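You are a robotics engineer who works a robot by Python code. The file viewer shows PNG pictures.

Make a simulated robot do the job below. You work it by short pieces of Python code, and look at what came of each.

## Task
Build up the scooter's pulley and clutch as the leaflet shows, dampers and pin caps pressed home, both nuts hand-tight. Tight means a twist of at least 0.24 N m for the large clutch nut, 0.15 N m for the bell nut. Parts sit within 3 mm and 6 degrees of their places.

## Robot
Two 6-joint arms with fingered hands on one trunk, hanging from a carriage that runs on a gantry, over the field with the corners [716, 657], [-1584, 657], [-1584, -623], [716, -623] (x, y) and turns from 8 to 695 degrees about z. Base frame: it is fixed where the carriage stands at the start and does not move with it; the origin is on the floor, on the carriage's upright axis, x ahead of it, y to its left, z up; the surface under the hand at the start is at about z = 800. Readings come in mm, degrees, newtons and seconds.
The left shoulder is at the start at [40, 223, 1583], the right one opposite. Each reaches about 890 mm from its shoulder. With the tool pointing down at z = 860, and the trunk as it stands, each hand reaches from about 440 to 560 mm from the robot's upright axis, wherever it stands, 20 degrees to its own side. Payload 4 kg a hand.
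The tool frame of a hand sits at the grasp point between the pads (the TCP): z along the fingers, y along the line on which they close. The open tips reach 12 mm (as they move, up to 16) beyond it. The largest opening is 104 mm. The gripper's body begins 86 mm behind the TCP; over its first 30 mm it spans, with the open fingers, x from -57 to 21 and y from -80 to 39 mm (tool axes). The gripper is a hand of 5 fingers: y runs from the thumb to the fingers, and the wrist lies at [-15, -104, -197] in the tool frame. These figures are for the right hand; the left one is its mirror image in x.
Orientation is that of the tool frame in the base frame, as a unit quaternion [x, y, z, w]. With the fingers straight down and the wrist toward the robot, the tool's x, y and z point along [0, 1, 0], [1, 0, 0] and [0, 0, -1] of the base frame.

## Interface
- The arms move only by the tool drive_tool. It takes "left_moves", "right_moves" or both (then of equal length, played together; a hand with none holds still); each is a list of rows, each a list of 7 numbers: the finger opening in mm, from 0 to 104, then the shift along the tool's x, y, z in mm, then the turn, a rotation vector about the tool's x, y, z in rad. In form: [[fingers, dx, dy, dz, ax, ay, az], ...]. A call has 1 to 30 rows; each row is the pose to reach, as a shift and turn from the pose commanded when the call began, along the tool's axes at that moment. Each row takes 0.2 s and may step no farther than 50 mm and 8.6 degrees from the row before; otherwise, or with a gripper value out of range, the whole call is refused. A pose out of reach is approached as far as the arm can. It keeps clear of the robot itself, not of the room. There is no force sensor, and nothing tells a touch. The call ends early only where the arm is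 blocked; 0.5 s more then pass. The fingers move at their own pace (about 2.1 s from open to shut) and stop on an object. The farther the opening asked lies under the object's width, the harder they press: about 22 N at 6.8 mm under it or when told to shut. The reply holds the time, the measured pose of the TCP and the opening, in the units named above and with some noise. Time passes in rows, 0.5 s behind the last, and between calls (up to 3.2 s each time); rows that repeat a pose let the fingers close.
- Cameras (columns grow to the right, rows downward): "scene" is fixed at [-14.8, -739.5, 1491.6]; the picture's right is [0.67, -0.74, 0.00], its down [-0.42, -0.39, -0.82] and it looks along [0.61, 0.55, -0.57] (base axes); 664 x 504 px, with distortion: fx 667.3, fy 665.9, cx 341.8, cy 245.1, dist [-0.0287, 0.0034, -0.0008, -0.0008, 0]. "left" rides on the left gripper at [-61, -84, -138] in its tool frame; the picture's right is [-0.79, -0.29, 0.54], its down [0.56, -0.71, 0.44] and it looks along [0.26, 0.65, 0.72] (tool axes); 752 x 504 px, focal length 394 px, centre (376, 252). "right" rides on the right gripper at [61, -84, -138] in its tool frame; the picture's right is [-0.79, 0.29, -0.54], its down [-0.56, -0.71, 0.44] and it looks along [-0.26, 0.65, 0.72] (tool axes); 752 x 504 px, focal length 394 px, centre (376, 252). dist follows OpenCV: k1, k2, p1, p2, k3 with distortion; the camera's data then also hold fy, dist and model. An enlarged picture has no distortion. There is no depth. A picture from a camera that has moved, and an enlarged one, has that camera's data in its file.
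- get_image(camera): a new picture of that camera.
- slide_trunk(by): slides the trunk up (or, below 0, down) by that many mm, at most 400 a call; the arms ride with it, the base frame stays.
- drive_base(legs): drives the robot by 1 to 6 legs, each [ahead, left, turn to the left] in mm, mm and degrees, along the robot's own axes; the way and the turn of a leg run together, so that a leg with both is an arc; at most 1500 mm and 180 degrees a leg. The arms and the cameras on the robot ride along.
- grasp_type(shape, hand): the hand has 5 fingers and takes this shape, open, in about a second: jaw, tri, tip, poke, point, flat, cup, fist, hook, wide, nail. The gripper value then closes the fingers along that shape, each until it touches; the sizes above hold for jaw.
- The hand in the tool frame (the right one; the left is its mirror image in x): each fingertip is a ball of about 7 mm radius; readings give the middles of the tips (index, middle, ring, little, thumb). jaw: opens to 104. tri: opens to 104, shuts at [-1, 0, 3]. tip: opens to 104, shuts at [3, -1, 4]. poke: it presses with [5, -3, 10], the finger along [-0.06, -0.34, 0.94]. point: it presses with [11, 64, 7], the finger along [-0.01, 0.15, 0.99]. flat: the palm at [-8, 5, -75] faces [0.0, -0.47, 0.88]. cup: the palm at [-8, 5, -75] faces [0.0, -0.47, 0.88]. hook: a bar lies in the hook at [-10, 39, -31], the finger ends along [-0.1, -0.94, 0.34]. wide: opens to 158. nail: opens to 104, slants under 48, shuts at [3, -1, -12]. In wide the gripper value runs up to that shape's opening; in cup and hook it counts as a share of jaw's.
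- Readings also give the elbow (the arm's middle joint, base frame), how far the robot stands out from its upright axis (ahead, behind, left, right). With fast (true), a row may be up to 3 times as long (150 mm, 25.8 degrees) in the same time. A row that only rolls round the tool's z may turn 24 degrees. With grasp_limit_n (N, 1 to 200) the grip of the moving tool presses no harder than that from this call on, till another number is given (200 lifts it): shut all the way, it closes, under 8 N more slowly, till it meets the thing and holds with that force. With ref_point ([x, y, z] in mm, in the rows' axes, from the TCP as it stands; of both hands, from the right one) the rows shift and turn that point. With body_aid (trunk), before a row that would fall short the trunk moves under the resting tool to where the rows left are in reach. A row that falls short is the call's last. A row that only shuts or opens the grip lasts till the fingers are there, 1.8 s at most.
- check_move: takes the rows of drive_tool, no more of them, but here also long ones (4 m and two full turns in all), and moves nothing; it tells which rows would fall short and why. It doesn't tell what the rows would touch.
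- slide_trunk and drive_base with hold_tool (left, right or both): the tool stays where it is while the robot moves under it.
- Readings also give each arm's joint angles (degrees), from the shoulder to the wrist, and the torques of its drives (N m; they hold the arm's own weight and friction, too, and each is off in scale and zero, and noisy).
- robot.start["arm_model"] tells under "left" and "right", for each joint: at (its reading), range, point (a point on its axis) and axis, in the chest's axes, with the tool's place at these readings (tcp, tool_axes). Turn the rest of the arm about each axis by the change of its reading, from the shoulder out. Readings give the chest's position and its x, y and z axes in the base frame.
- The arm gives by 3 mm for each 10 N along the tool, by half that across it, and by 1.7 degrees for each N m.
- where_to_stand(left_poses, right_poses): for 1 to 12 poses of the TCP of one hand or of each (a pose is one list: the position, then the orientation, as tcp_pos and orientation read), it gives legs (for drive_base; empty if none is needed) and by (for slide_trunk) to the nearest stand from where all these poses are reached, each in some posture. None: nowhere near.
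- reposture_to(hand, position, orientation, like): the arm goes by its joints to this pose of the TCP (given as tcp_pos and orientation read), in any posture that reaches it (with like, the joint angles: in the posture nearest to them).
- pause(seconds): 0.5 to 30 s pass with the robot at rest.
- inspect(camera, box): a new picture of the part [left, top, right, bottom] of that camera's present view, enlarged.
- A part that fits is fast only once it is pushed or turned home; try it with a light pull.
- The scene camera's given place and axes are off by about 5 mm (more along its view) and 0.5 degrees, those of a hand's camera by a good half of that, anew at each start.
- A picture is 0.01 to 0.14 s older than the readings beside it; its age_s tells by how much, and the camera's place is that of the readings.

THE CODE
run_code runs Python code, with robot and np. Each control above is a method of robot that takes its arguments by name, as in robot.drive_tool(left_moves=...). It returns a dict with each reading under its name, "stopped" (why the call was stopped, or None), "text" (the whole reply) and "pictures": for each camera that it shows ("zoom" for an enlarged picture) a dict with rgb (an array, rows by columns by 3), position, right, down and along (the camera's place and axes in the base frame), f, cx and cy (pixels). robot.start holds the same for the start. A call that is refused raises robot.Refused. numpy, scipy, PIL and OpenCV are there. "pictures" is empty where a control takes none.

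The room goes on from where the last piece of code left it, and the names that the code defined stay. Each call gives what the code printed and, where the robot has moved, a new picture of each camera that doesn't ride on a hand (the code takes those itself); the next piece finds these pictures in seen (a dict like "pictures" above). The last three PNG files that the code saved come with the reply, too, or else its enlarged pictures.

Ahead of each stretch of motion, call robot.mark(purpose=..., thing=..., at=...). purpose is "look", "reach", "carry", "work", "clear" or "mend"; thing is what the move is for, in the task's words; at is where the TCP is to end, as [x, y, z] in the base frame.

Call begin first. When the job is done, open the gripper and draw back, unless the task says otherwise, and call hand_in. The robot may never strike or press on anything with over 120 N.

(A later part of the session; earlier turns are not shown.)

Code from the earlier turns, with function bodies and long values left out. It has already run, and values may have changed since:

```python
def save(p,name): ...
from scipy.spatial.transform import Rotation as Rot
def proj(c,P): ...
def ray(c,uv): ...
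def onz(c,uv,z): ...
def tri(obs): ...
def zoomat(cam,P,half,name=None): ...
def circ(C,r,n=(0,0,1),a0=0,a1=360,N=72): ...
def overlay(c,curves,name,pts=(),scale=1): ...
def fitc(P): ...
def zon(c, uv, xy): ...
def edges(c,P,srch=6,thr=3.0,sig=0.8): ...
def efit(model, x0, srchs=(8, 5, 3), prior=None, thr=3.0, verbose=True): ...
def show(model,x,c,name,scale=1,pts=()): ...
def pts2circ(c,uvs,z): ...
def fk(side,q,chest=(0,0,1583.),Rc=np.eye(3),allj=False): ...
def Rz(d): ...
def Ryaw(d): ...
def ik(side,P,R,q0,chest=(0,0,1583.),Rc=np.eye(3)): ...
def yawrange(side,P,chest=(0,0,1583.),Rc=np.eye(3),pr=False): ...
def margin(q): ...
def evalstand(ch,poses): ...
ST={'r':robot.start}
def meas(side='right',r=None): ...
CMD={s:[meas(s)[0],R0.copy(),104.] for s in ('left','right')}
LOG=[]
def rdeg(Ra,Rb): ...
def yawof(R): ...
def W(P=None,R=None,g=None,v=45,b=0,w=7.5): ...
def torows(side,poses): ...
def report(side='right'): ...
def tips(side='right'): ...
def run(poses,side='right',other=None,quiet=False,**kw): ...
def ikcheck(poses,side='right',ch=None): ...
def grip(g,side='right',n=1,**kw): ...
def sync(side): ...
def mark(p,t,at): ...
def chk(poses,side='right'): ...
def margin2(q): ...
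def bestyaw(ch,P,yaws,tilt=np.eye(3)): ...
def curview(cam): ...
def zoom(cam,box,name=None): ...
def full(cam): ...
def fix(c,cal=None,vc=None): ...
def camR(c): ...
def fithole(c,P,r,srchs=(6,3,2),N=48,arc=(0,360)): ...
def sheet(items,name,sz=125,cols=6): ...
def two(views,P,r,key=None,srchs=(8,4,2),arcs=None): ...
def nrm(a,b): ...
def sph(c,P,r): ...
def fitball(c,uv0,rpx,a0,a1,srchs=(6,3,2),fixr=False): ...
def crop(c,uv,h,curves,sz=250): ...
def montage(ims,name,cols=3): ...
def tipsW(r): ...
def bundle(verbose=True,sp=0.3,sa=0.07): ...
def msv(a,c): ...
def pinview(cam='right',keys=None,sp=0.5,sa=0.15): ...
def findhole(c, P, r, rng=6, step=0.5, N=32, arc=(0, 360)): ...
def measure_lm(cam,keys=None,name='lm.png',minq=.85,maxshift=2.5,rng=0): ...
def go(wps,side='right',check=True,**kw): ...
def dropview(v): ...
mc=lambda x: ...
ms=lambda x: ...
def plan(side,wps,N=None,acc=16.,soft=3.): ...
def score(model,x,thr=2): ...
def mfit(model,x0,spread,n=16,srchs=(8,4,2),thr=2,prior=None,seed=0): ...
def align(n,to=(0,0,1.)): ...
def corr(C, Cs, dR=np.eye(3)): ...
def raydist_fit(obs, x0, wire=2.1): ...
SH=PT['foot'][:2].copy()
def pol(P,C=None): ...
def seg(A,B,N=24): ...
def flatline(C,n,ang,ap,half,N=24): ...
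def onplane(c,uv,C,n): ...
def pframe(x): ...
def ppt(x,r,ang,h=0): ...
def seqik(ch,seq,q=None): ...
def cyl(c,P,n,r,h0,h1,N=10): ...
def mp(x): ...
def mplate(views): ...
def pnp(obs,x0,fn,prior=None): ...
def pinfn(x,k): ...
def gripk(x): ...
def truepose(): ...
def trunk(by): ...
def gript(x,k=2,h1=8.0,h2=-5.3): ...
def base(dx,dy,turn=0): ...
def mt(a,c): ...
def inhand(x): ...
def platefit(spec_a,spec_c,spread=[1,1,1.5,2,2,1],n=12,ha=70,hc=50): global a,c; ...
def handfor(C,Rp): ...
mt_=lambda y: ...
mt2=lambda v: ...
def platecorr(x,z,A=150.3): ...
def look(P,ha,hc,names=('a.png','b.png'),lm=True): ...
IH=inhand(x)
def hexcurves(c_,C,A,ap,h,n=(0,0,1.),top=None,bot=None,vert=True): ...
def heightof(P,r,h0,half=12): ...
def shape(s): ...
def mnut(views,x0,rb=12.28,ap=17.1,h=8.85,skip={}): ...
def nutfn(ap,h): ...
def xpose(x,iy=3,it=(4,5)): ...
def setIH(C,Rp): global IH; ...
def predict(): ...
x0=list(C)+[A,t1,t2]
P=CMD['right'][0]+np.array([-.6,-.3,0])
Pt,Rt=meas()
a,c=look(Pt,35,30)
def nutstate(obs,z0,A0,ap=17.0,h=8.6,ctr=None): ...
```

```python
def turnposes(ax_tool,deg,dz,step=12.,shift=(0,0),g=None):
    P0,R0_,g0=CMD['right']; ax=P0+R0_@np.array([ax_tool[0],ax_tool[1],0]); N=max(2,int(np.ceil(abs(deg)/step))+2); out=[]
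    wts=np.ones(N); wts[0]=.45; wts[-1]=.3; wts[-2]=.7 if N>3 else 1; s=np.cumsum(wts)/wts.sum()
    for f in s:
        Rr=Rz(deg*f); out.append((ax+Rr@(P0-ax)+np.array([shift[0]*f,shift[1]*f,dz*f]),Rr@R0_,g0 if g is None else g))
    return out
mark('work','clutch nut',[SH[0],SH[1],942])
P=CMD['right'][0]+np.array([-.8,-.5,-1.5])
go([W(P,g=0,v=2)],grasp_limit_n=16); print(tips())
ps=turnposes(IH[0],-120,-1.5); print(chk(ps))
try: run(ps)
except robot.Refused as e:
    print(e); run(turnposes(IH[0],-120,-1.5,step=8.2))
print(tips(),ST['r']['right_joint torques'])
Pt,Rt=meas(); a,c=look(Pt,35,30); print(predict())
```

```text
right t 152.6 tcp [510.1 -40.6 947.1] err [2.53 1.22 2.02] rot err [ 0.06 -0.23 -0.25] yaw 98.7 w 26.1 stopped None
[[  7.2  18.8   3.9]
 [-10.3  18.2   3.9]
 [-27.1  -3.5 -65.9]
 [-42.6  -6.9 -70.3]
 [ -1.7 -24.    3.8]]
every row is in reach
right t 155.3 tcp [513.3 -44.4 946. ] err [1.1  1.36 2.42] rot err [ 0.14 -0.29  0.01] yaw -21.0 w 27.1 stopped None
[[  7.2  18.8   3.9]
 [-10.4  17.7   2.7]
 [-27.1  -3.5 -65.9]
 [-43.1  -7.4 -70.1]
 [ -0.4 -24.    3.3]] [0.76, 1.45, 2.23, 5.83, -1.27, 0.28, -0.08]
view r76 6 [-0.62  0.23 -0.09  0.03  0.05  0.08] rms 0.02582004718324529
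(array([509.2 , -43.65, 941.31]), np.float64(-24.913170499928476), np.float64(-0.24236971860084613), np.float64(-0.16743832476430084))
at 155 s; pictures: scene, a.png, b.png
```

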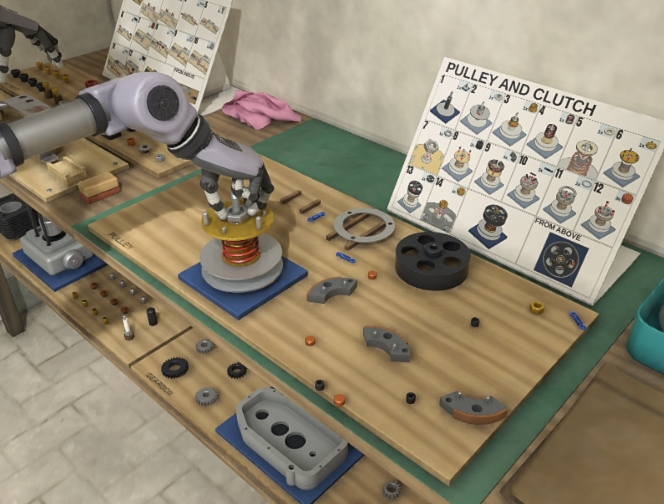

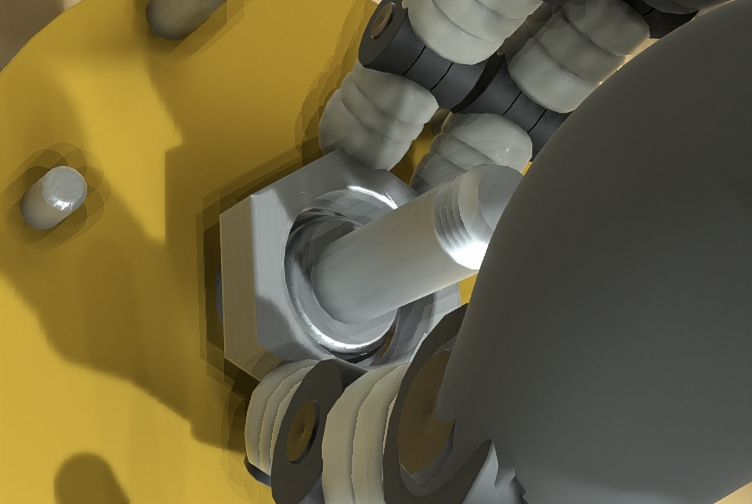

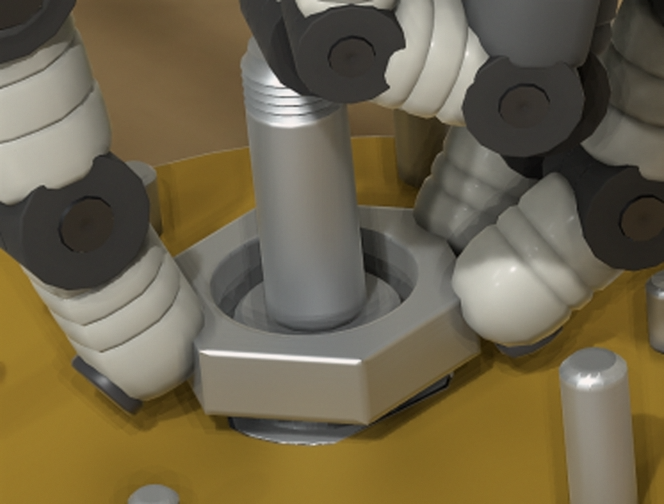

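```python
def nutz(z0,A0,ap=17.1,h=8.85,half=24,name='b.png',only=None):
    z=zoomat('scene',np.r_[SH,z0-3],half)
    ks=[k for k in range(6) if np.cos(np.radians(A0+60*k-233))>.45] if only is None else only
    def m(x):
        o=[]; C=np.array([SH[0]+x[2],SH[1]+x[3],x[0]]); up=np.array([0,0,1.])
        for k in ks:
            o.append((z,flatline(C-h*up,up,x[1]+60*k,ap,ap*.45,N=20)))
            for s_ in (-30,30):
                an=np.radians(x[1]+60*k+s_); p=C+(ap/.866-.15)*np.array([np.cos(an),np.sin(an),0]); o.append((z,seg(p-1.2*up,p-(h-1.2)*up,10)))
        return o
    x=mfit(m,[z0,A0,0,0],[1,3,0,0],n=10,srchs=(8,4,2),thr=1,prior=[5,20,.1,.1]); show(m,x,z,name); return x
nutstate([(c,(3,0),(199,350)),(c,(4,0),(362,358)),(c,(3,1),(209,414)),(c,(4,1),(368,425))],942,-25)
xz=nutz(942.6,-24)
```

```text
pnp [510.29 -44.32 943.61 -23.3    0.     0.  ] 3.1
  score 0.79 [954.75 -23.   -10.31 -13.73]
  score 0.76 [943.62 -23.8    0.04  -0.04]
  score 0.67 [943.58 -22.95   0.17  -0.02]
at 155 s; pictures: b.png
```

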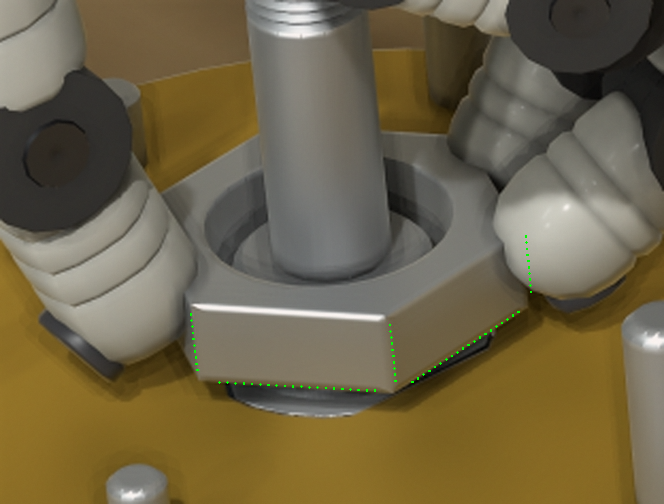

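```python
def nutz(z0,A0,ap=17.1,h=8.85,half=24,name='b.png',only=None,spread=(1,3),n=10):
    z=zoomat('scene',np.r_[SH,z0-3],half)
    ks=[k for k in range(6) if np.cos(np.radians(A0+60*k-233))>.45] if only is None else only
    def m(x):
        o=[]; C=np.array([SH[0],SH[1],x[0]]); up=np.array([0,0,1.])
        for k in ks:
            o.append((z,flatline(C-h*up,up,x[1]+60*k,ap,ap*.45,N=20)))
            for s_ in (-30,30):
                an=np.radians(x[1]+60*k+s_); p=C+(ap/.866-.15)*np.array([np.cos(an),np.sin(an),0]); o.append((z,seg(p-1.2*up,p-(h-1.2)*up,10)))
        return o
    x=mfit(m,[z0,A0],spread,n=n,srchs=(8,4,2),thr=1); show(m,x,z,name); return x
xz=nutz(943.5,-24)
ps=turnposes(IH[0],-102,-0.5,shift=(0,0)); t=chk(ps); print(t); assert 'every' in t
run(ps); print(tips(),ST['r']['right_joint torques'])
Pt,Rt=meas(); a,c=look(Pt,35,30); print(predict()); xz=nutz(943,-126,name='c.png')
```

```text
score 0.72 [943.62 -23.71]
  score 0.69 [943.62 -23.56]
  score 0.69 [943.62 -23.57]
right hand would fall short: row 5, 6, 7, 8, 9, 10, 11 (row 5: the arm would meet the robot's body; short by 1.0 mm and 12.0 degrees; another posture of the arm reaches the last pose; with body_aid the robot looks for a place from which the rows are in reach)
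Traceback (most recent call last):
  File "code124", line 14, in <module>
    ps=turnposes(IH[0],-102,-0.5,shift=(0,0)); t=chk(ps); print(t); assert 'every' in t
                                                                           ^^^^^^^^^^^^
AssertionError
at 155 s; pictures: scene, b.png
```

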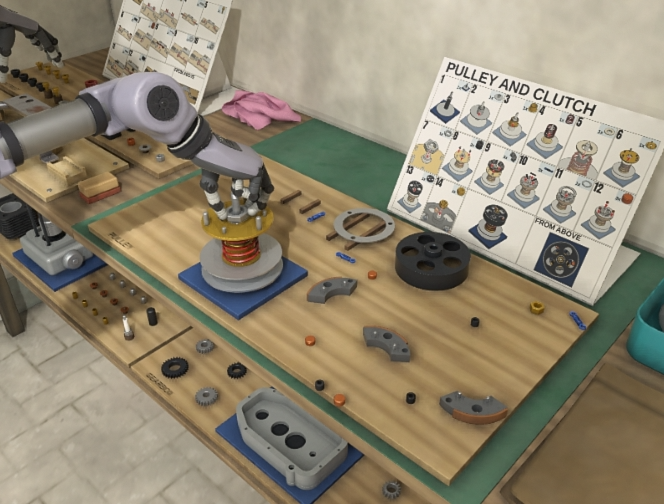

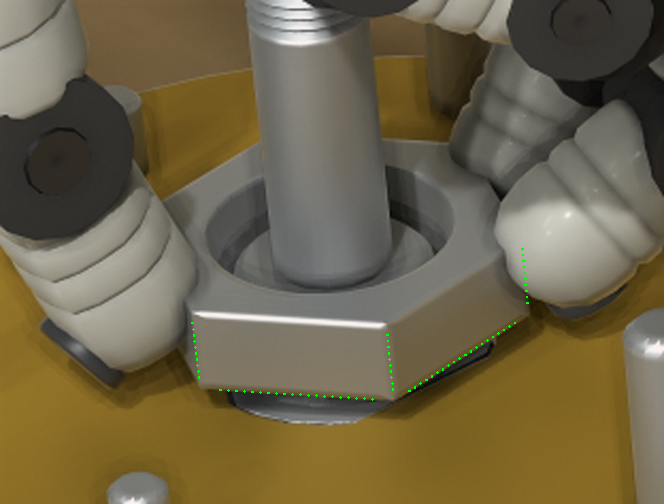

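```python
print(ST['r']['right_joint angles'],[np.round(ikcheck(ps[:i])[1]).tolist() for i in (3,4,5,8,11)])
import re
def rangeat(ch,z=944,P=None):
    off=np.array(ST['r']['chest position'])-np.array(ch,float); Q=(np.r_[SH,z] if P is None else np.array(P,float))+off; out=[]
    for sg in (-1,1):
        ys=[0]+[sg*y for y in range(10,181,10)]
        t=chk([(Q,Ryaw(y),30) for y in ys]); mm=re.search(r'row (\d+)',t)
        out.append(ys[-1] if 'every' in t else (ys[int(mm.group(1))-2] if int(mm.group(1))>1 else None))
    return out
for ch in [(180,255,1474),(180,255,1540),(180,330,1474),(180,330,1540),(180,330,1580),(120,330,1540),(120,300,1540),(120,380,1540),(200,380,1560),(100,255,1540)]:
    print(ch,rangeat(ch))
```

```text
[-24.5, -2.6, 0.0, 115.9, -17.7, -57.2, 23.9] [[-21.0, -9.0, 0.0, 110.0, -38.0, -65.0, 51.0], [-18.0, -11.0, 0.0, 107.0, -43.0, -70.0, 61.0], [-16.0, -12.0, 0.0, 104.0, -47.0, -76.0, 71.0], [-6.0, -12.0, 0.0, 96.0, -48.0, -97.0, 98.0], [-0.0, -10.0, 0.0, 91.0, -42.0, -110.0, 116.0]]
(180, 255, 1474) [-50, 120]
(180, 255, 1540) [-80, 140]
(180, 330, 1474) [-130, 130]
(180, 330, 1540) [-160, 140]
(180, 330, 1580) [-170, 150]
(120, 330, 1540) [-180, 150]
(120, 300, 1540) [-170, 150]
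(120, 380, 1540) [-180, 150]
(200, 380, 1560) [-180, 150]
(100, 255, 1540) [-170, 150]
at 155 s; pictures: scene
```

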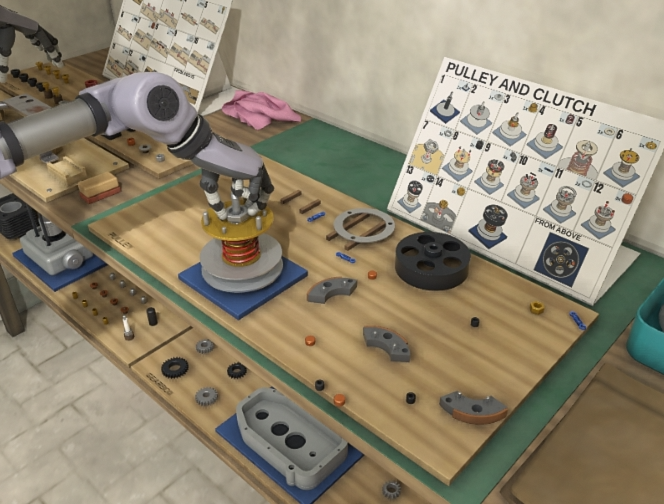

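```python
# the picture before the turn was centred on the TCP at (510.4,-40.2,947.4); take the same box again for its camera data
cb=zoomat('scene',[510.4,-40.2,947.4],30)
nutstate([(cb,(0,0),(202,289)),(cb,(1,0),(243,360)),(cb,(2,0),(405,369)),(cb,(0,1),(206,346)),(cb,(1,1),(248,422)),(cb,(2,1),(409,433))],943,95)
nutstate([(cb,(1,0),(243,360)),(cb,(2,0),(405,369)),(cb,(1,1),(248,422)),(cb,(2,1),(409,433))],943,95)
save(cb,'a.png')
```

```text
pnp [510.38 -44.38 943.71  96.36   0.     0.  ] 7.0
pnp [510.29 -44.32 944.12  96.49   0.     0.  ] 2.0
at 155 s; pictures: a.png
```

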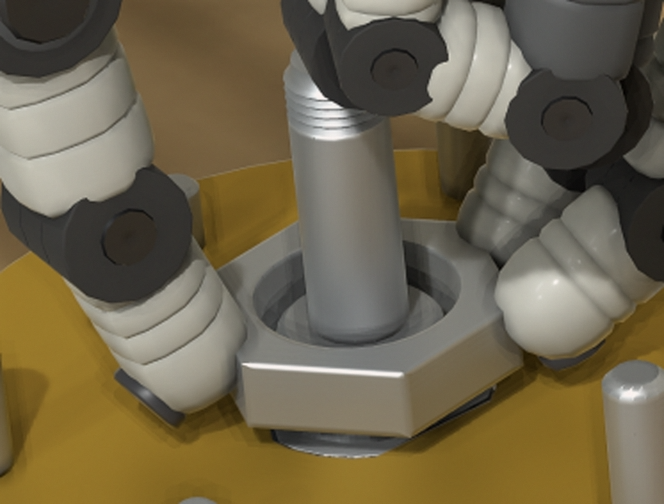

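```python
run(turnposes(IH[0],-16,0)); 
grip(44); Pt,Rt=meas(); xz=nutz(943.5,-39.7,name='a.png')
def holdmove(fn,**kw):
    r=fn(hold_tool='right',**kw); ST['r']=r; LOG.append(r); sync('left'); print(r['chest position'],r['stopped']); report()
go([W(CMD['right'][0]+[0,0,20],v=10)])
holdmove(robot.slide_trunk,by=66.)
holdmove(robot.drive_base,legs=[[-59.,46.,0.]])
print(ST['r']['text'][-420:]); xz=nutz(943.5,-39.7,name='b.png')
```

```text
right t 156.4 tcp [512.8 -45.3 945.1] err [0.9  1.39 1.52] rot err [ 0.33 -0.18  0.01] yaw -37.0 w 27.3 stopped None
right t 157.8 tcp [512.8 -47.1 942.9] err [ 0.9  -0.41 -0.68] rot err [ 0.18 -0.13 -0.09] yaw -37.1 w 43.7 stopped None
  score 0.88 [943.55 -39.87]
  score 0.88 [943.55 -39.83]
  score 0.87 [943.56 -39.87]
right t 158.9 tcp [511.7 -45.4 963.9] err [-0.2   1.29  0.32] rot err [ 0.18 -0.13 -0.09] yaw -37.1 w 43.4 stopped None
[179.6, 255.6, 1538.6] None
right t 160.6 tcp [511.9 -45.6 963.5] err [ 0.    1.09 -0.08] rot err [ 0.18 -0.13 -0.09] yaw -37.1 w 43.4 stopped None
[120.5, 302.7, 1539.9] None
right t 162.5 tcp [510.7 -45.3 962.6] err [-1.2   1.39 -0.98] rot err [ 0.23  0.02 -0.1 ] yaw -37.1 w 43.4 stopped None
 -30.2, 3.3]]
right_joint angles: [-12.5, 2.5, 0.0, 96.2, -24.5, -56.7, 46.5]
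right_joint torques: [6.19, 2.5, 2.12, 8.09, -1.19, 0.59, 0.01]
right_elbow: [114.4, 65.9, 1196.4]
trunk travel left (down, up): [-712.0, 88.0]
robot x, y, heading: [119.0, 302.3, 0.2]
stands out: [444.0, 148.0, 428.0, 410.0]
chest position: [120.5, 302.7, 1539.9]
chest axes: [[1.0, 0.0, -0.0006], [0.0, 1.0, 0.0002], [0.0006, -0.0002, 1.0]]
  score 0.85 [943.55 -39.94]
  score 0.84 [943.55 -39.91]
  score 0.84 [943.55 -39.9 ]
at 163 s; pictures: scene, a.png, b.png
```

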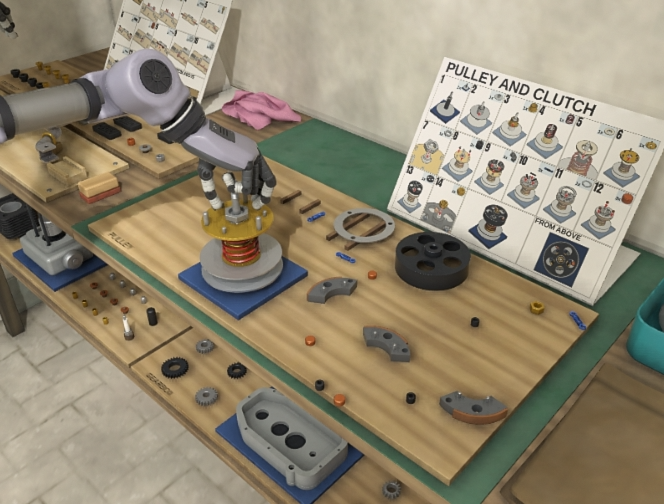

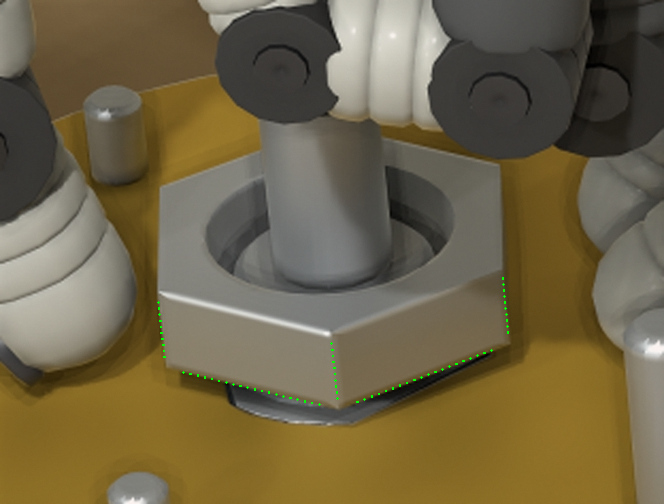

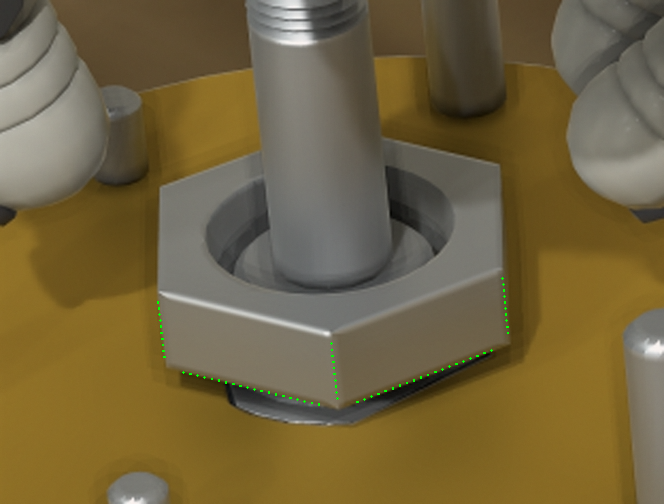

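```python
CMD['right'][0]=CMD['right'][0]+np.array([-.6,1.0,-.3])
NC=np.array([-1.2,-0.6,0])
def nutpose(yaw,z,nc=None):
    R=Ryaw(yaw); P=np.r_[SH,z]-R@(NC if nc is None else nc); return P,R
def swing(y1,zhi,zlo,g,nc=None,step=20.):
    # rise (if needed), swing to yaw y1 about the shaft, sink
    P0,R0_,g0=CMD['right']; y0=yawof(R0_); d=y1-y0; N=int(np.ceil(abs(d)/step))+2; w=np.ones(N); w[0]=.5; w[-1]=.3; w[-2]=.7; s=np.cumsum(w)/w.sum(); out=[]
    if P0[2]<zhi-3:
        for f in (.35,.8): out.append((np.r_[P0[:2],P0[2]+(zhi-P0[2])*f],R0_,g))
    for f in s:
        P,R=nutpose(y0+d*f,zhi,nc); out.append((P,R,g))
    for f in (.3,.65,.88,1.):
        P,R=nutpose(y1,zhi+(zlo-zhi)*f,nc); out.append((P,R,g))
    return out
def runc(ps,**kw):
    t=chk(ps)
    if 'every' not in t: print(t); raise Exception('out of reach')
    return run(ps,**kw)
runc(swing(82,962,945.6,42))
grip(0,grasp_limit_n=16); print(tips())
runc(turnposes(NC,-252,-1.0,step=16)); print(tips(),ST['r']['right_joint torques'])
Pt,Rt=meas(); a,c=look(Pt,35,30); xz=nutz(942.5,-172,name='c.png')
```

```text
Traceback (most recent call last):
  File "code128", line 20, in <module>
    runc(swing(82,962,945.6,42))
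    ~~~~^^^^^^^^^^^^^^^^^^^^^^^^
  File "code128", line 19, in runc
    return run(ps,**kw)
  File "code23", line 48, in run
    r=robot.drive_tool(**args,**kw); ST['r']=r; LOG.append(r)
Refused: row 1 steps farther than a row can; nothing moved
at 163 s; pictures: scene
```

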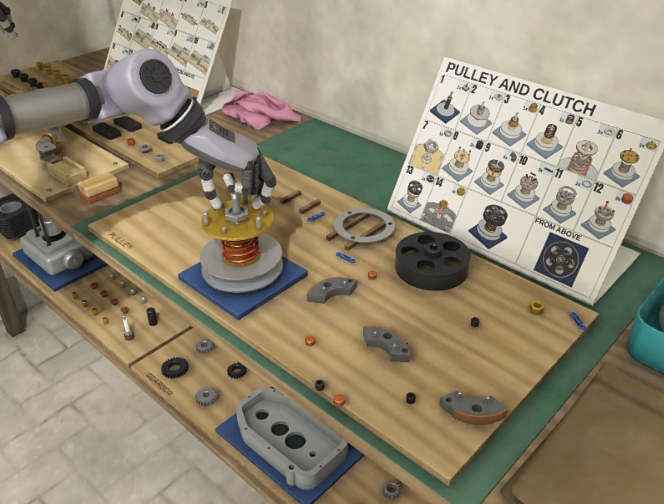

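```python
ps=swing(82,962,945.6,42); P_,R_=nutpose(yawof(CMD['right'][1])+4,962); ps=[(P_,R_,43.)]+ps
runc(ps)
grip(0,grasp_limit_n=16); print(tips())
runc(turnposes(NC,-252,-1.0,step=16)); print(tips(),ST['r']['right_joint torques'])
Pt,Rt=meas(); a,c=look(Pt,35,30); xz=nutz(942.5,-172,name='c.png')
```

```text
right t 166.0 tcp [509.7 -44.8 944.2] err [ 0.53 -1.25 -1.4 ] rot err [ 0.2  -0.36  0.09] yaw 82.1 w 41.8 stopped None
right t 167.1 tcp [509.2 -44.2 944.2] err [ 0.03 -0.65 -1.4 ] rot err [ 0.2  -0.47  0.09] yaw 82.1 w 29.0 stopped None
[[  8.1  23.5   4.3]
 [ -9.1  21.6   4. ]
 [-26.1  -7.  -58.2]
 [-41.7 -10.1 -64.3]
 [  0.2 -21.3   2.9]]
right hand would fall short: row 13, 14, 15, 16, 17, 18 (row 13: joint 5, 6 at its end (1 is at the shoulder); short by 2.0 mm and 83.0 degrees; another posture of the arm reaches the last pose; with body_aid the robot looks for a place from which the rows are in reach)
Traceback (most recent call last):
  File "code129", line 5, in <module>
    runc(turnposes(NC,-252,-1.0,step=16)); print(tips(),ST['r']['right_joint torques'])
    ~~~~^^^^^^^^^^^^^^^^^^^^^^^^^^^^^^^^^
  File "code128", line 18, in runc
    if 'every' not in t: print(t); raise Exception('out of reach')
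                                   ^^^^^^^^^^^^^^^^^^^^^^^^^^^^^^^
Exception: out of reach
at 167 s; pictures: scene
```

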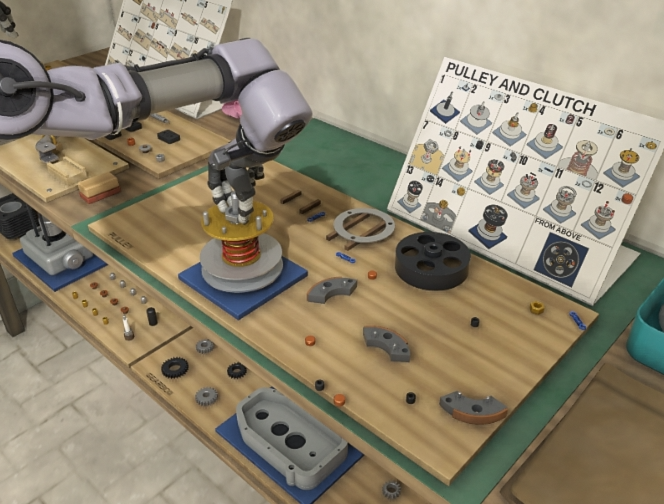

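```python
def torows(side,poses):
    P0,Rr,_=CMD[side]; out=[]; prev=np.zeros(3)
    for P,R,g in poses:
        v=Rot.from_matrix(Rr.T@R).as_rotvec(); an=np.linalg.norm(v)
        if an>1e-6:
            alt=v/an*(an-2*np.pi)
            if np.linalg.norm(alt-prev)<np.linalg.norm(v-prev): v=alt
        prev=v; out.append([float(g)]+[float(q) for q in Rr.T@(P-P0)]+[float(q) for q in v])
    return out
runc(turnposes(NC,-252,-1.0,step=16)); print(tips(),ST['r']['right_joint torques'])
Pt,Rt=meas(); a,c=look(Pt,35,30); xz=nutz(942.5,-172,name='c.png')
```

```text
right t 171.2 tcp [510.  -45.9 944.9] err [ 0.11 -0.3   0.3 ] rot err [ 0.15  0.18 -0.18] yaw -170.2 w 27.0 stopped None
[[  7.   20.7   4. ]
 [-10.5  20.6   4. ]
 [-27.1  -3.8 -64.7]
 [-41.9  -6.5 -70. ]
 [ -1.5 -23.    3.2]] [13.46, 3.86, 1.88, 5.71, -1.46, -1.52, 0.16]
view r84 1 [-0.01 -0.37  0.29 -0.05  0.01  0.01] rms 0.008998177064326448
  score 0.52 [ 942.45 -170.11]
  score 0.52 [ 942.45 -169.92]
  score 0.50 [ 942.43 -169.7 ]
at 171 s; pictures: scene, a.png, b.png, c.png
```

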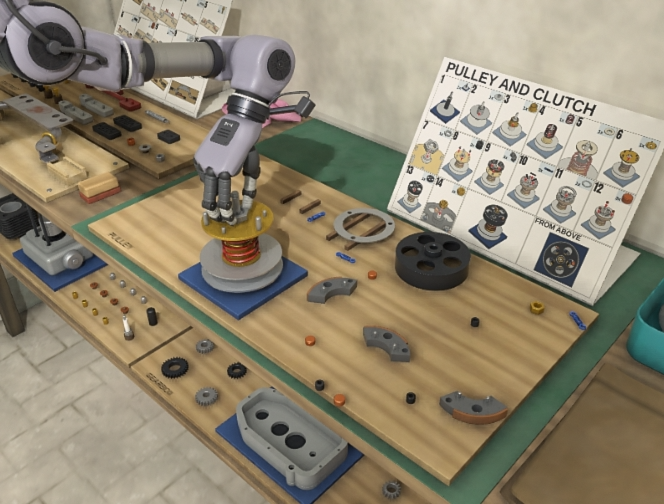

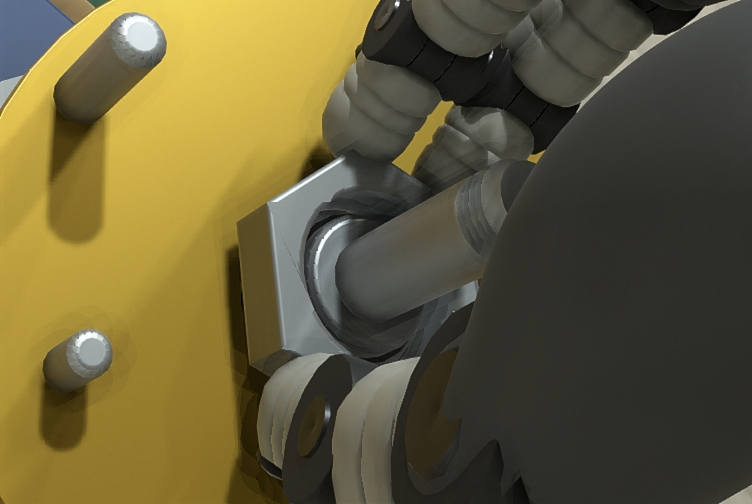

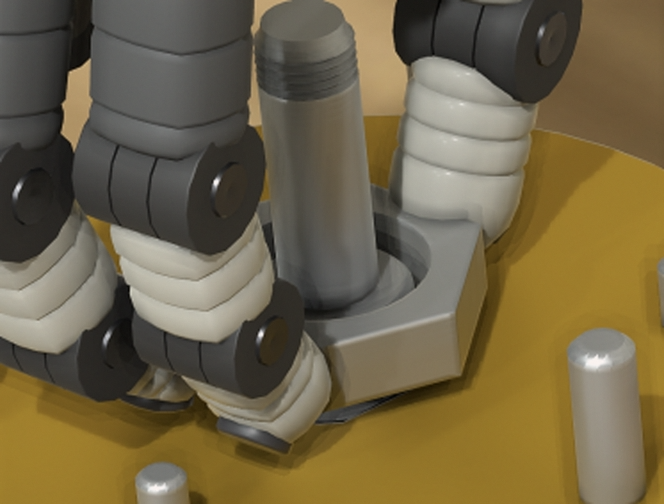

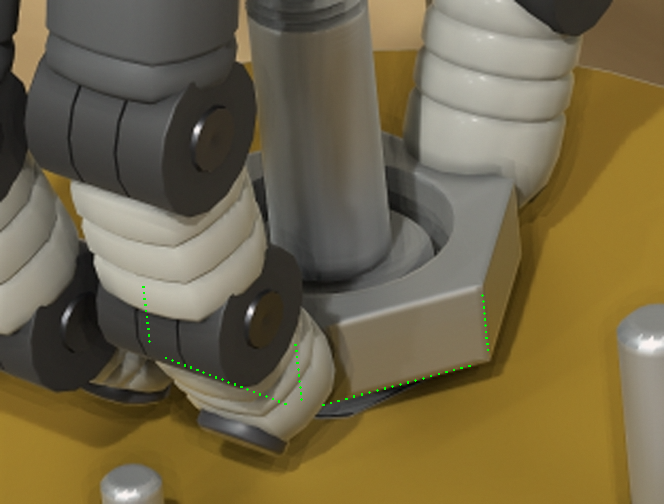

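```python
def stroke(y1,ztop,deg,force=16,A=None):
    grip(41,quiet=True)
    z=max(ztop+2.6,942.3)
    runc(swing(y1,max(z+15,960),z,41,step=22),quiet=True); e0=meas()[0]-CMD['right'][0]
    grip(0,grasp_limit_n=force,quiet=True); w0=ST['r']['right_grip_width']
    runc(turnposes(NC,deg,max(deg/360*1.5,942.3-z),step=16)); print('e0',e0,'w0',w0,tips()[[0,1,4]].tolist(),ST['r']['right_joint torques'])
stroke(127,942.45,-297)
Pt,Rt=meas(); a,c=look(Pt,35,30); xz=nutz(941.2,-168,name='c.png',only=[1])
```

```text
right hand would fall short: row 2 (row 2: joint 5 at its end (1 is at the shoulder); short by 5.0 mm and 0.0 degrees; another posture of the arm reaches the last pose; with body_aid the robot looks for a place from which the rows are in reach)
Traceback (most recent call last):
  File "code131", line 8, in <module>
    stroke(127,942.45,-297)
    ~~~~~~^^^^^^^^^^^^^^^^^
  File "code131", line 5, in stroke
    runc(swing(y1,max(z+15,960),z,41,step=22),quiet=True); e0=meas()[0]-CMD['right'][0]
    ~~~~^^^^^^^^^^^^^^^^^^^^^^^^^^^^^^^^^^^^^^^^^^^^^^^^^
  File "code128", line 18, in runc
    if 'every' not in t: print(t); raise Exception('out of reach')
                                   ^^^^^^^^^^^^^^^^^^^^^^^^^^^^^^^
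Exception: out of reach
at 173 s; pictures: scene
```

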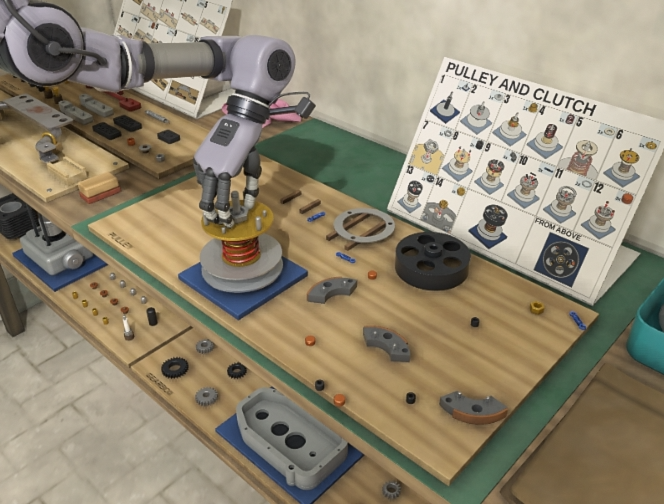

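```python
def swing(y1,zhi,zlo,g,nc=None,step=22.):
    P0,R0_,g0=CMD['right']; y0=yawof(R0_); out=[]
    for f,dy in ((.3,3),(.7,10),(1.,22)):
        P,R=nutpose(y0+dy,P0[2]+(zhi-P0[2])*f,nc); out.append((P,R,g))
    y0+=22; d=y1-y0; N=int(np.ceil(abs(d)/step))+1; w=np.ones(N); w[-1]=.3; w[-2]=.7; s=np.cumsum(w)/w.sum()
    for f in s:
        P,R=nutpose(y0+d*f,zhi,nc); out.append((P,R,g))
    for f in (.3,.65,.88,1.):
        P,R=nutpose(y1,zhi+(zlo-zhi)*f,nc); out.append((P,R,g))
    return out
def stroke(y1,ztop,deg,force=16):
    if CMD['right'][2]<30: grip(41,quiet=True)
    z=max(ztop+2.6,942.3)
    runc(swing(y1,max(z+15,959),z,41),quiet=True); e0=meas()[0]-CMD['right'][0]
    grip(0,grasp_limit_n=force,quiet=True); w0=ST['r']['right_grip_width']
    runc(turnposes(NC,deg,max(deg/360*1.5,942.3-z),step=16)); print('e0',e0,'w0',w0,tips()[[0,1,4]].tolist(),ST['r']['right_joint torques'])
stroke(128,942.45,-297)
Pt,Rt=meas(); a,c=look(Pt,35,30); xz=nutz(941.2,-168,name='c.png',only=[1])
```

```text
Traceback (most recent call last):
  File "code132", line 18, in <module>
    stroke(128,942.45,-297)
    ~~~~~~^^^^^^^^^^^^^^^^^
  File "code132", line 15, in stroke
    runc(swing(y1,max(z+15,959),z,41),quiet=True); e0=meas()[0]-CMD['right'][0]
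    ~~~~^^^^^^^^^^^^^^^^^^^^^^^^^^^^^^^^^^^^^^^^^
  File "code128", line 19, in runc
    return run(ps,**kw)
  File "code23", line 48, in run
    r=robot.drive_tool(**args,**kw); ST['r']=r; LOG.append(r)
Refused: row 3 steps farther than a row can; nothing moved
at 173 s; pictures: scene
```

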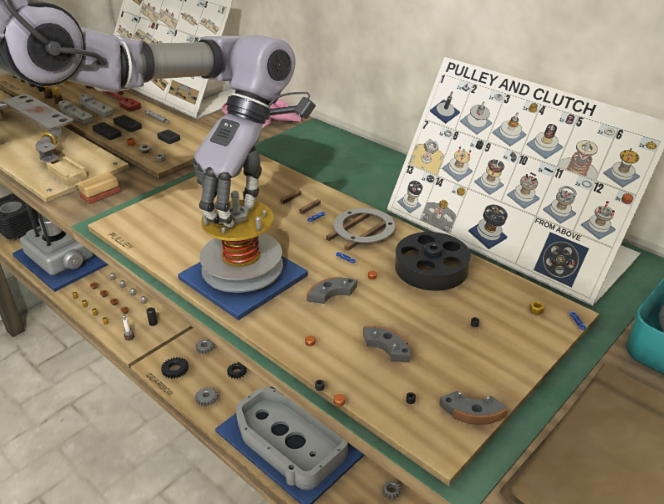

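```python
def swing(y1,zhi,zlo,g,nc=None,step=22.):
    P0,R0_,g0=CMD['right']; y0=yawof(R0_); out=[]
    for f,dy in ((.3,3),(.7,10),(1.,18)):
        P,R=nutpose(y0+dy,P0[2]+(zhi-P0[2])*f,nc); out.append((P,R,g))
    y0+=18; d=y1-y0; N=int(np.ceil(abs(d)/step))+2; w=np.ones(N); w[0]=.7; w[-1]=.3; w[-2]=.7; s=np.cumsum(w)/w.sum()
    for f in s:
        P,R=nutpose(y0+d*f,zhi,nc); out.append((P,R,g))
    for f in (.3,.65,.88,1.):
        P,R=nutpose(y1,zhi+(zlo-zhi)*f,nc); out.append((P,R,g))
    return out
stroke(128,942.45,-297)
Pt,Rt=meas(); a,c=look(Pt,35,30); xz=nutz(941.2,-168,name='c.png',only=[1])
```

```text
right t 183.1 tcp [510.6 -46.9 944.8] err [ 0.68 -1.3   0.99] rot err [-0.23 -0.1  -0.29] yaw -169.3 w 27.6 stopped None
e0 [-1.76 -2.22 -0.35] w0 30.0 [[7.0, 19.5, 4.4], [-9.3, 21.7, 4.0], [-0.6, -23.0, 3.3]] [12.68, 2.17, 1.95, 5.71, -0.68, -1.11, -0.05]
view r88 1 [ 0.13 -0.69  0.35 -0.06  0.01  0.04] rms 0.012304439468971126
  score 0.82 [ 941.05 -165.85]
  score 0.82 [ 941.06 -165.85]
  score 0.82 [ 941.05 -165.9 ]
at 183 s; pictures: scene, a.png, b.png, c.png
```

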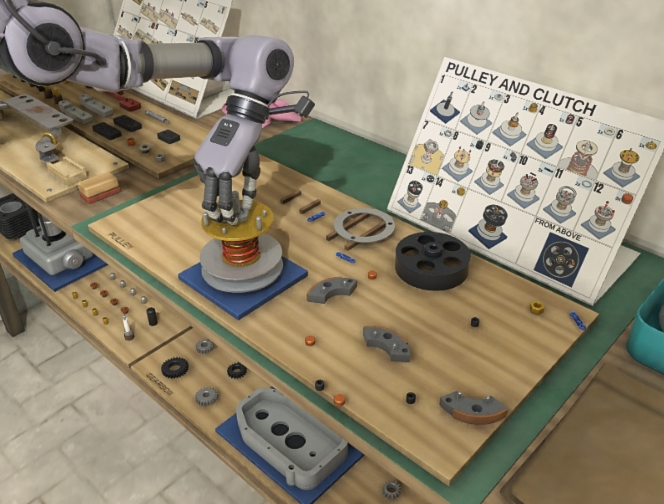

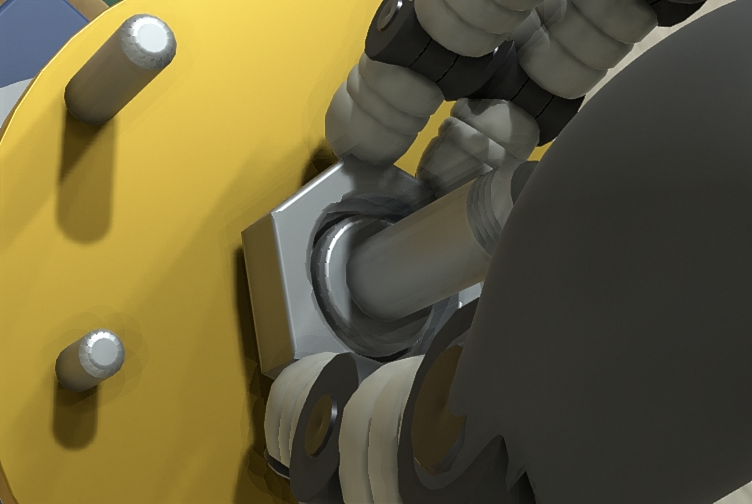

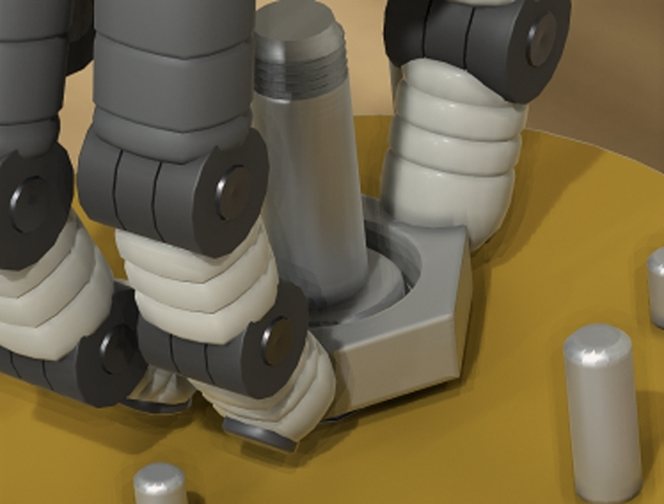

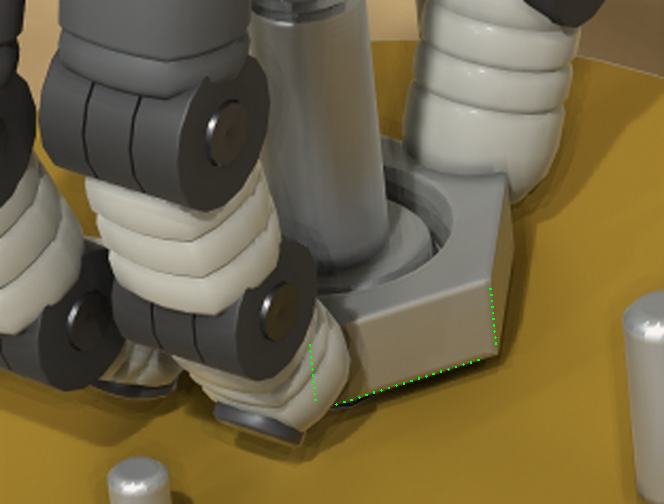

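```python
import inspect as _I
mark('work','large clutch nut',np.r_[SH,943])
stroke(130,941.05,-298)
xz=nutz(939.8,-165.9-298+360-60,only=[1]); print(xz)
z=zoomat('scene',np.r_[SH,935],75,'a.png')
```

```text
right t 195.4 tcp [511.  -46.3 942.5] err [ 1.06 -0.69  0.09] rot err [0.2  0.43 0.02] yaw -168.0 w 27.0 stopped None
e0 [-0.47 -0.48  0.05] w0 29.4 [[7.0, 20.0, 3.7], [-9.5, 21.9, 4.0], [-0.8, -22.7, 2.5]] [13.34, 2.04, 1.95, 6.45, -0.99, -0.68, 0.02]
  score 0.82 [ 939.55 -163.75]
  score 0.82 [ 939.55 -163.65]
  score 0.81 [ 939.56 -163.77]
[ 939.55 -163.75]
at 195 s; pictures: scene, b.png, a.png
```

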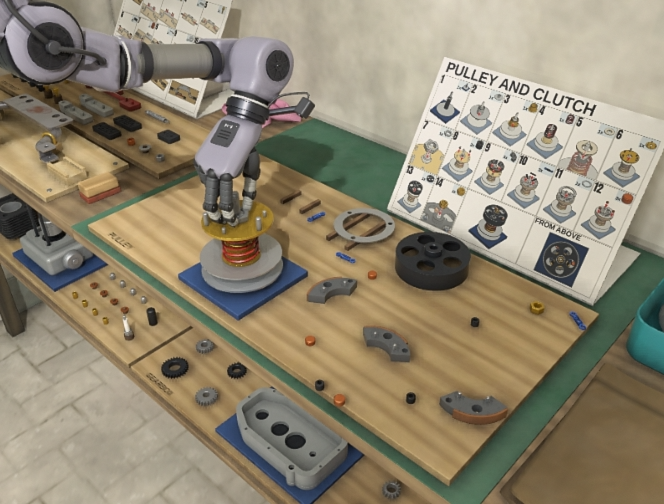

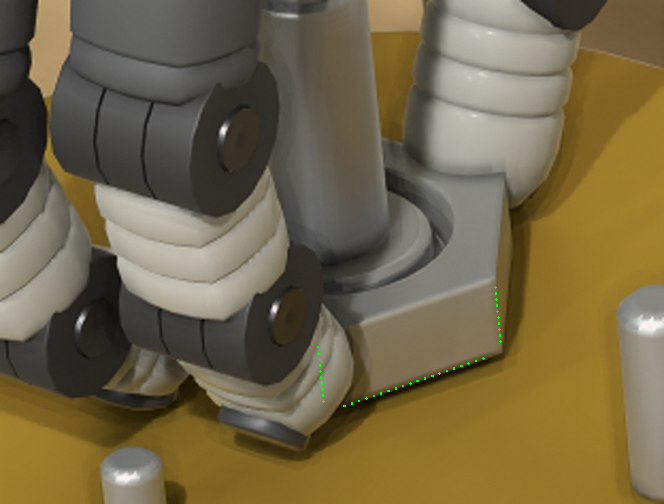

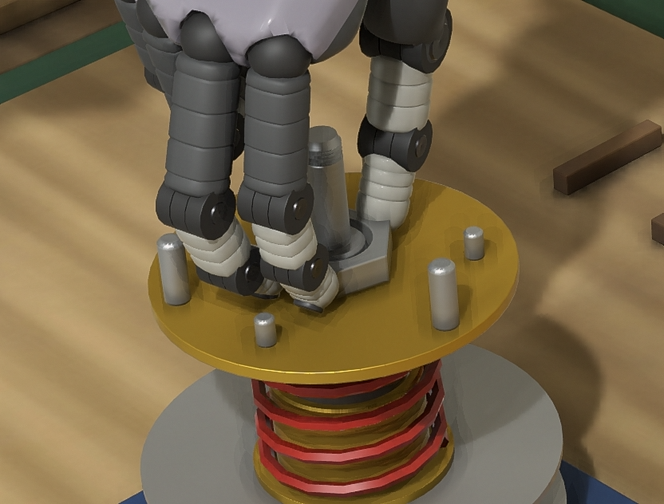

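```python
stroke(130,939.55,-180,force=30)
xz=nutz(938.9,-163.75,only=[1]); print(xz)
z=zoomat('scene',np.r_[SH,880],130,'a.png')
print(ST['r']['text'])
```

```text
right t 205.9 tcp [512.  -42.7 941.4] err [ 0.42  1.3  -0.9 ] rot err [ 0.37 -0.35 -0.12] yaw -50.1 w 26.2 stopped None
e0 [-0.07 -0.38  0.4 ] w0 28.7 [[7.3, 21.3, 4.2], [-10.2, 22.6, 2.6], [1.4, -21.4, 3.1]] [5.22, 4.02, 1.97, 7.6, -2.03, 0.04, -0.08]
  score 0.78 [ 938.31 -166.81]
  score 0.78 [ 938.3 -166.8]
  score 0.74 [ 939.14 -165.17]
[ 938.31 -166.81]
clock: 205.9
left_tcp_pos: [460.4, 642.8, 1067.8]
left_orientation: [0.707, 0.707, 0.002, 0.0]
left_grip_width: 103.7
left_shape: jaw
left_fingertips: [[-10.9, 57.8, 3.2], [10.0, 59.1, 3.7], [30.9, 58.7, 0.1], [54.4, 54.8, -18.5], [-0.6, -58.6, 2.0]]
left_joint angles: [-28.0, 23.3, 0.0, 127.6, 11.0, -61.2, 16.0]
left_joint torques: [0.75, 8.57, 0.12, 5.63, -0.88, 0.57, 0.22]
left_elbow: [39.7, 660.2, 1246.8]
right_tcp_pos: [512.0, -42.7, 941.4]
right_orientation: [0.94, 0.341, 0.004, -0.002]
right_grip_width: 26.2
right_shape: tri
right_fingertips: [[7.3, 21.3, 4.2], [-10.2, 22.6, 2.6], [-26.9, -3.8, -65.5], [-42.9, -7.5, -71.8], [1.4, -21.4, 3.1]]
right_joint angles: [-10.4, 0.1, 0.0, 89.5, -32.6, -57.7, 62.8]
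right_joint torques: [5.22, 4.02, 1.97, 7.6, -2.03, 0.04, -0.08]
right_elbow: [127.4, 77.2, 1197.7]
right joints allow a turn about the tool's z of: [120.0, -210.0]
trunk travel left (down, up): [-712.0, 88.0]
robot x, y, heading: [119.4, 302.1, 0.2]
stands out: [436.0, 147.0, 429.0, 403.0]
chest position: [122.2, 302.7, 1538.3]
chest axes: [[1.0, 0.0, 0.0002], [0.0, 1.0, 0.0008], [-0.0002, -0.0008, 1.0]]
at 206 s; pictures: scene, b.png, a.png
```

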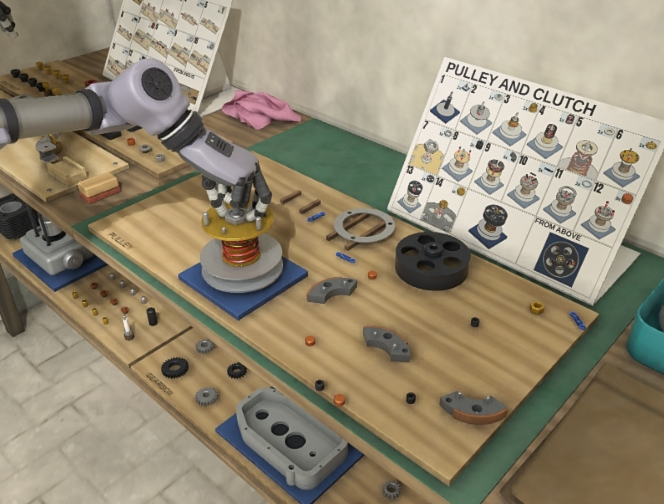

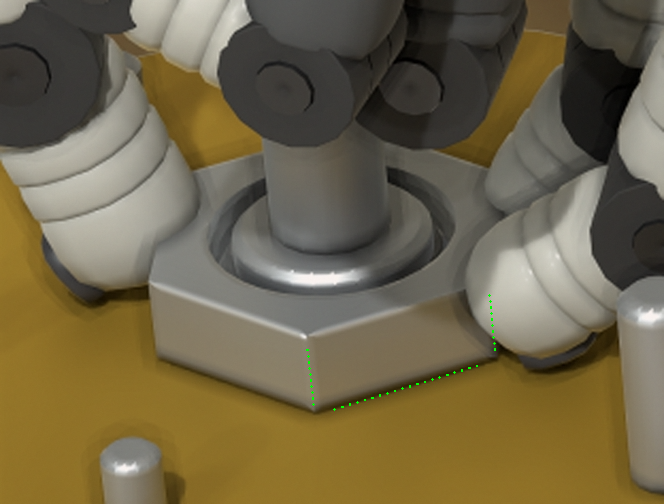

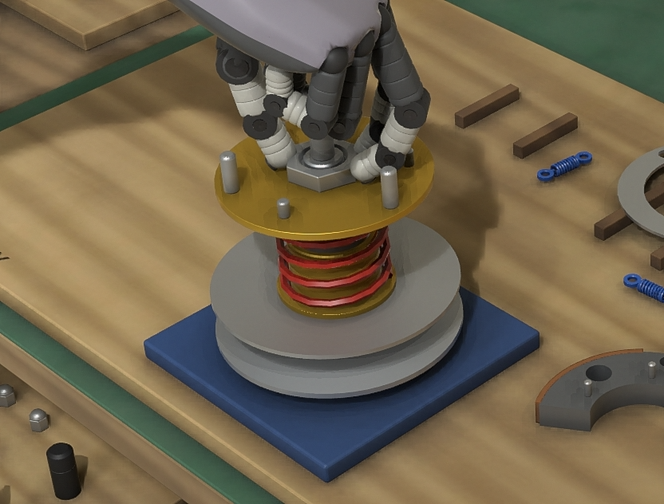

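```python
ref0=zoomat('scene',np.r_[SH,880],130)
def tq(): 
    r=ST['r']; return r['right_joint torques']
runc(turnposes(NC,-60,0.0,step=12)); print(tips()[[0,1,4]].tolist(),tq())
xz=nutz(938.4,-166.8,only=[1],spread=(.6,8),n=16); print(xz)
z=zoomat('scene',np.r_[SH,880],130,'a.png')
```

```text
right t 207.5 tcp [513.9 -47.7 947.1] err [ 2.7  -2.42  4.8 ] rot err [-0.1  -0.56 -0.04] yaw -110.0 w 20.1 stopped None
[[7.2, 14.4, 2.5], [-10.3, 17.8, 3.4], [-2.2, -16.3, 2.1]] [5.63, 0.55, 2.49, 3.71, 0.06, -0.48, -0.16]
  score 0.64 [ 938.1  -161.79]
  score 0.58 [ 938.61 -161.97]
  score 0.58 [ 938.61 -161.99]
[ 938.1  -161.79]
at 208 s; pictures: scene, b.png, a.png
```

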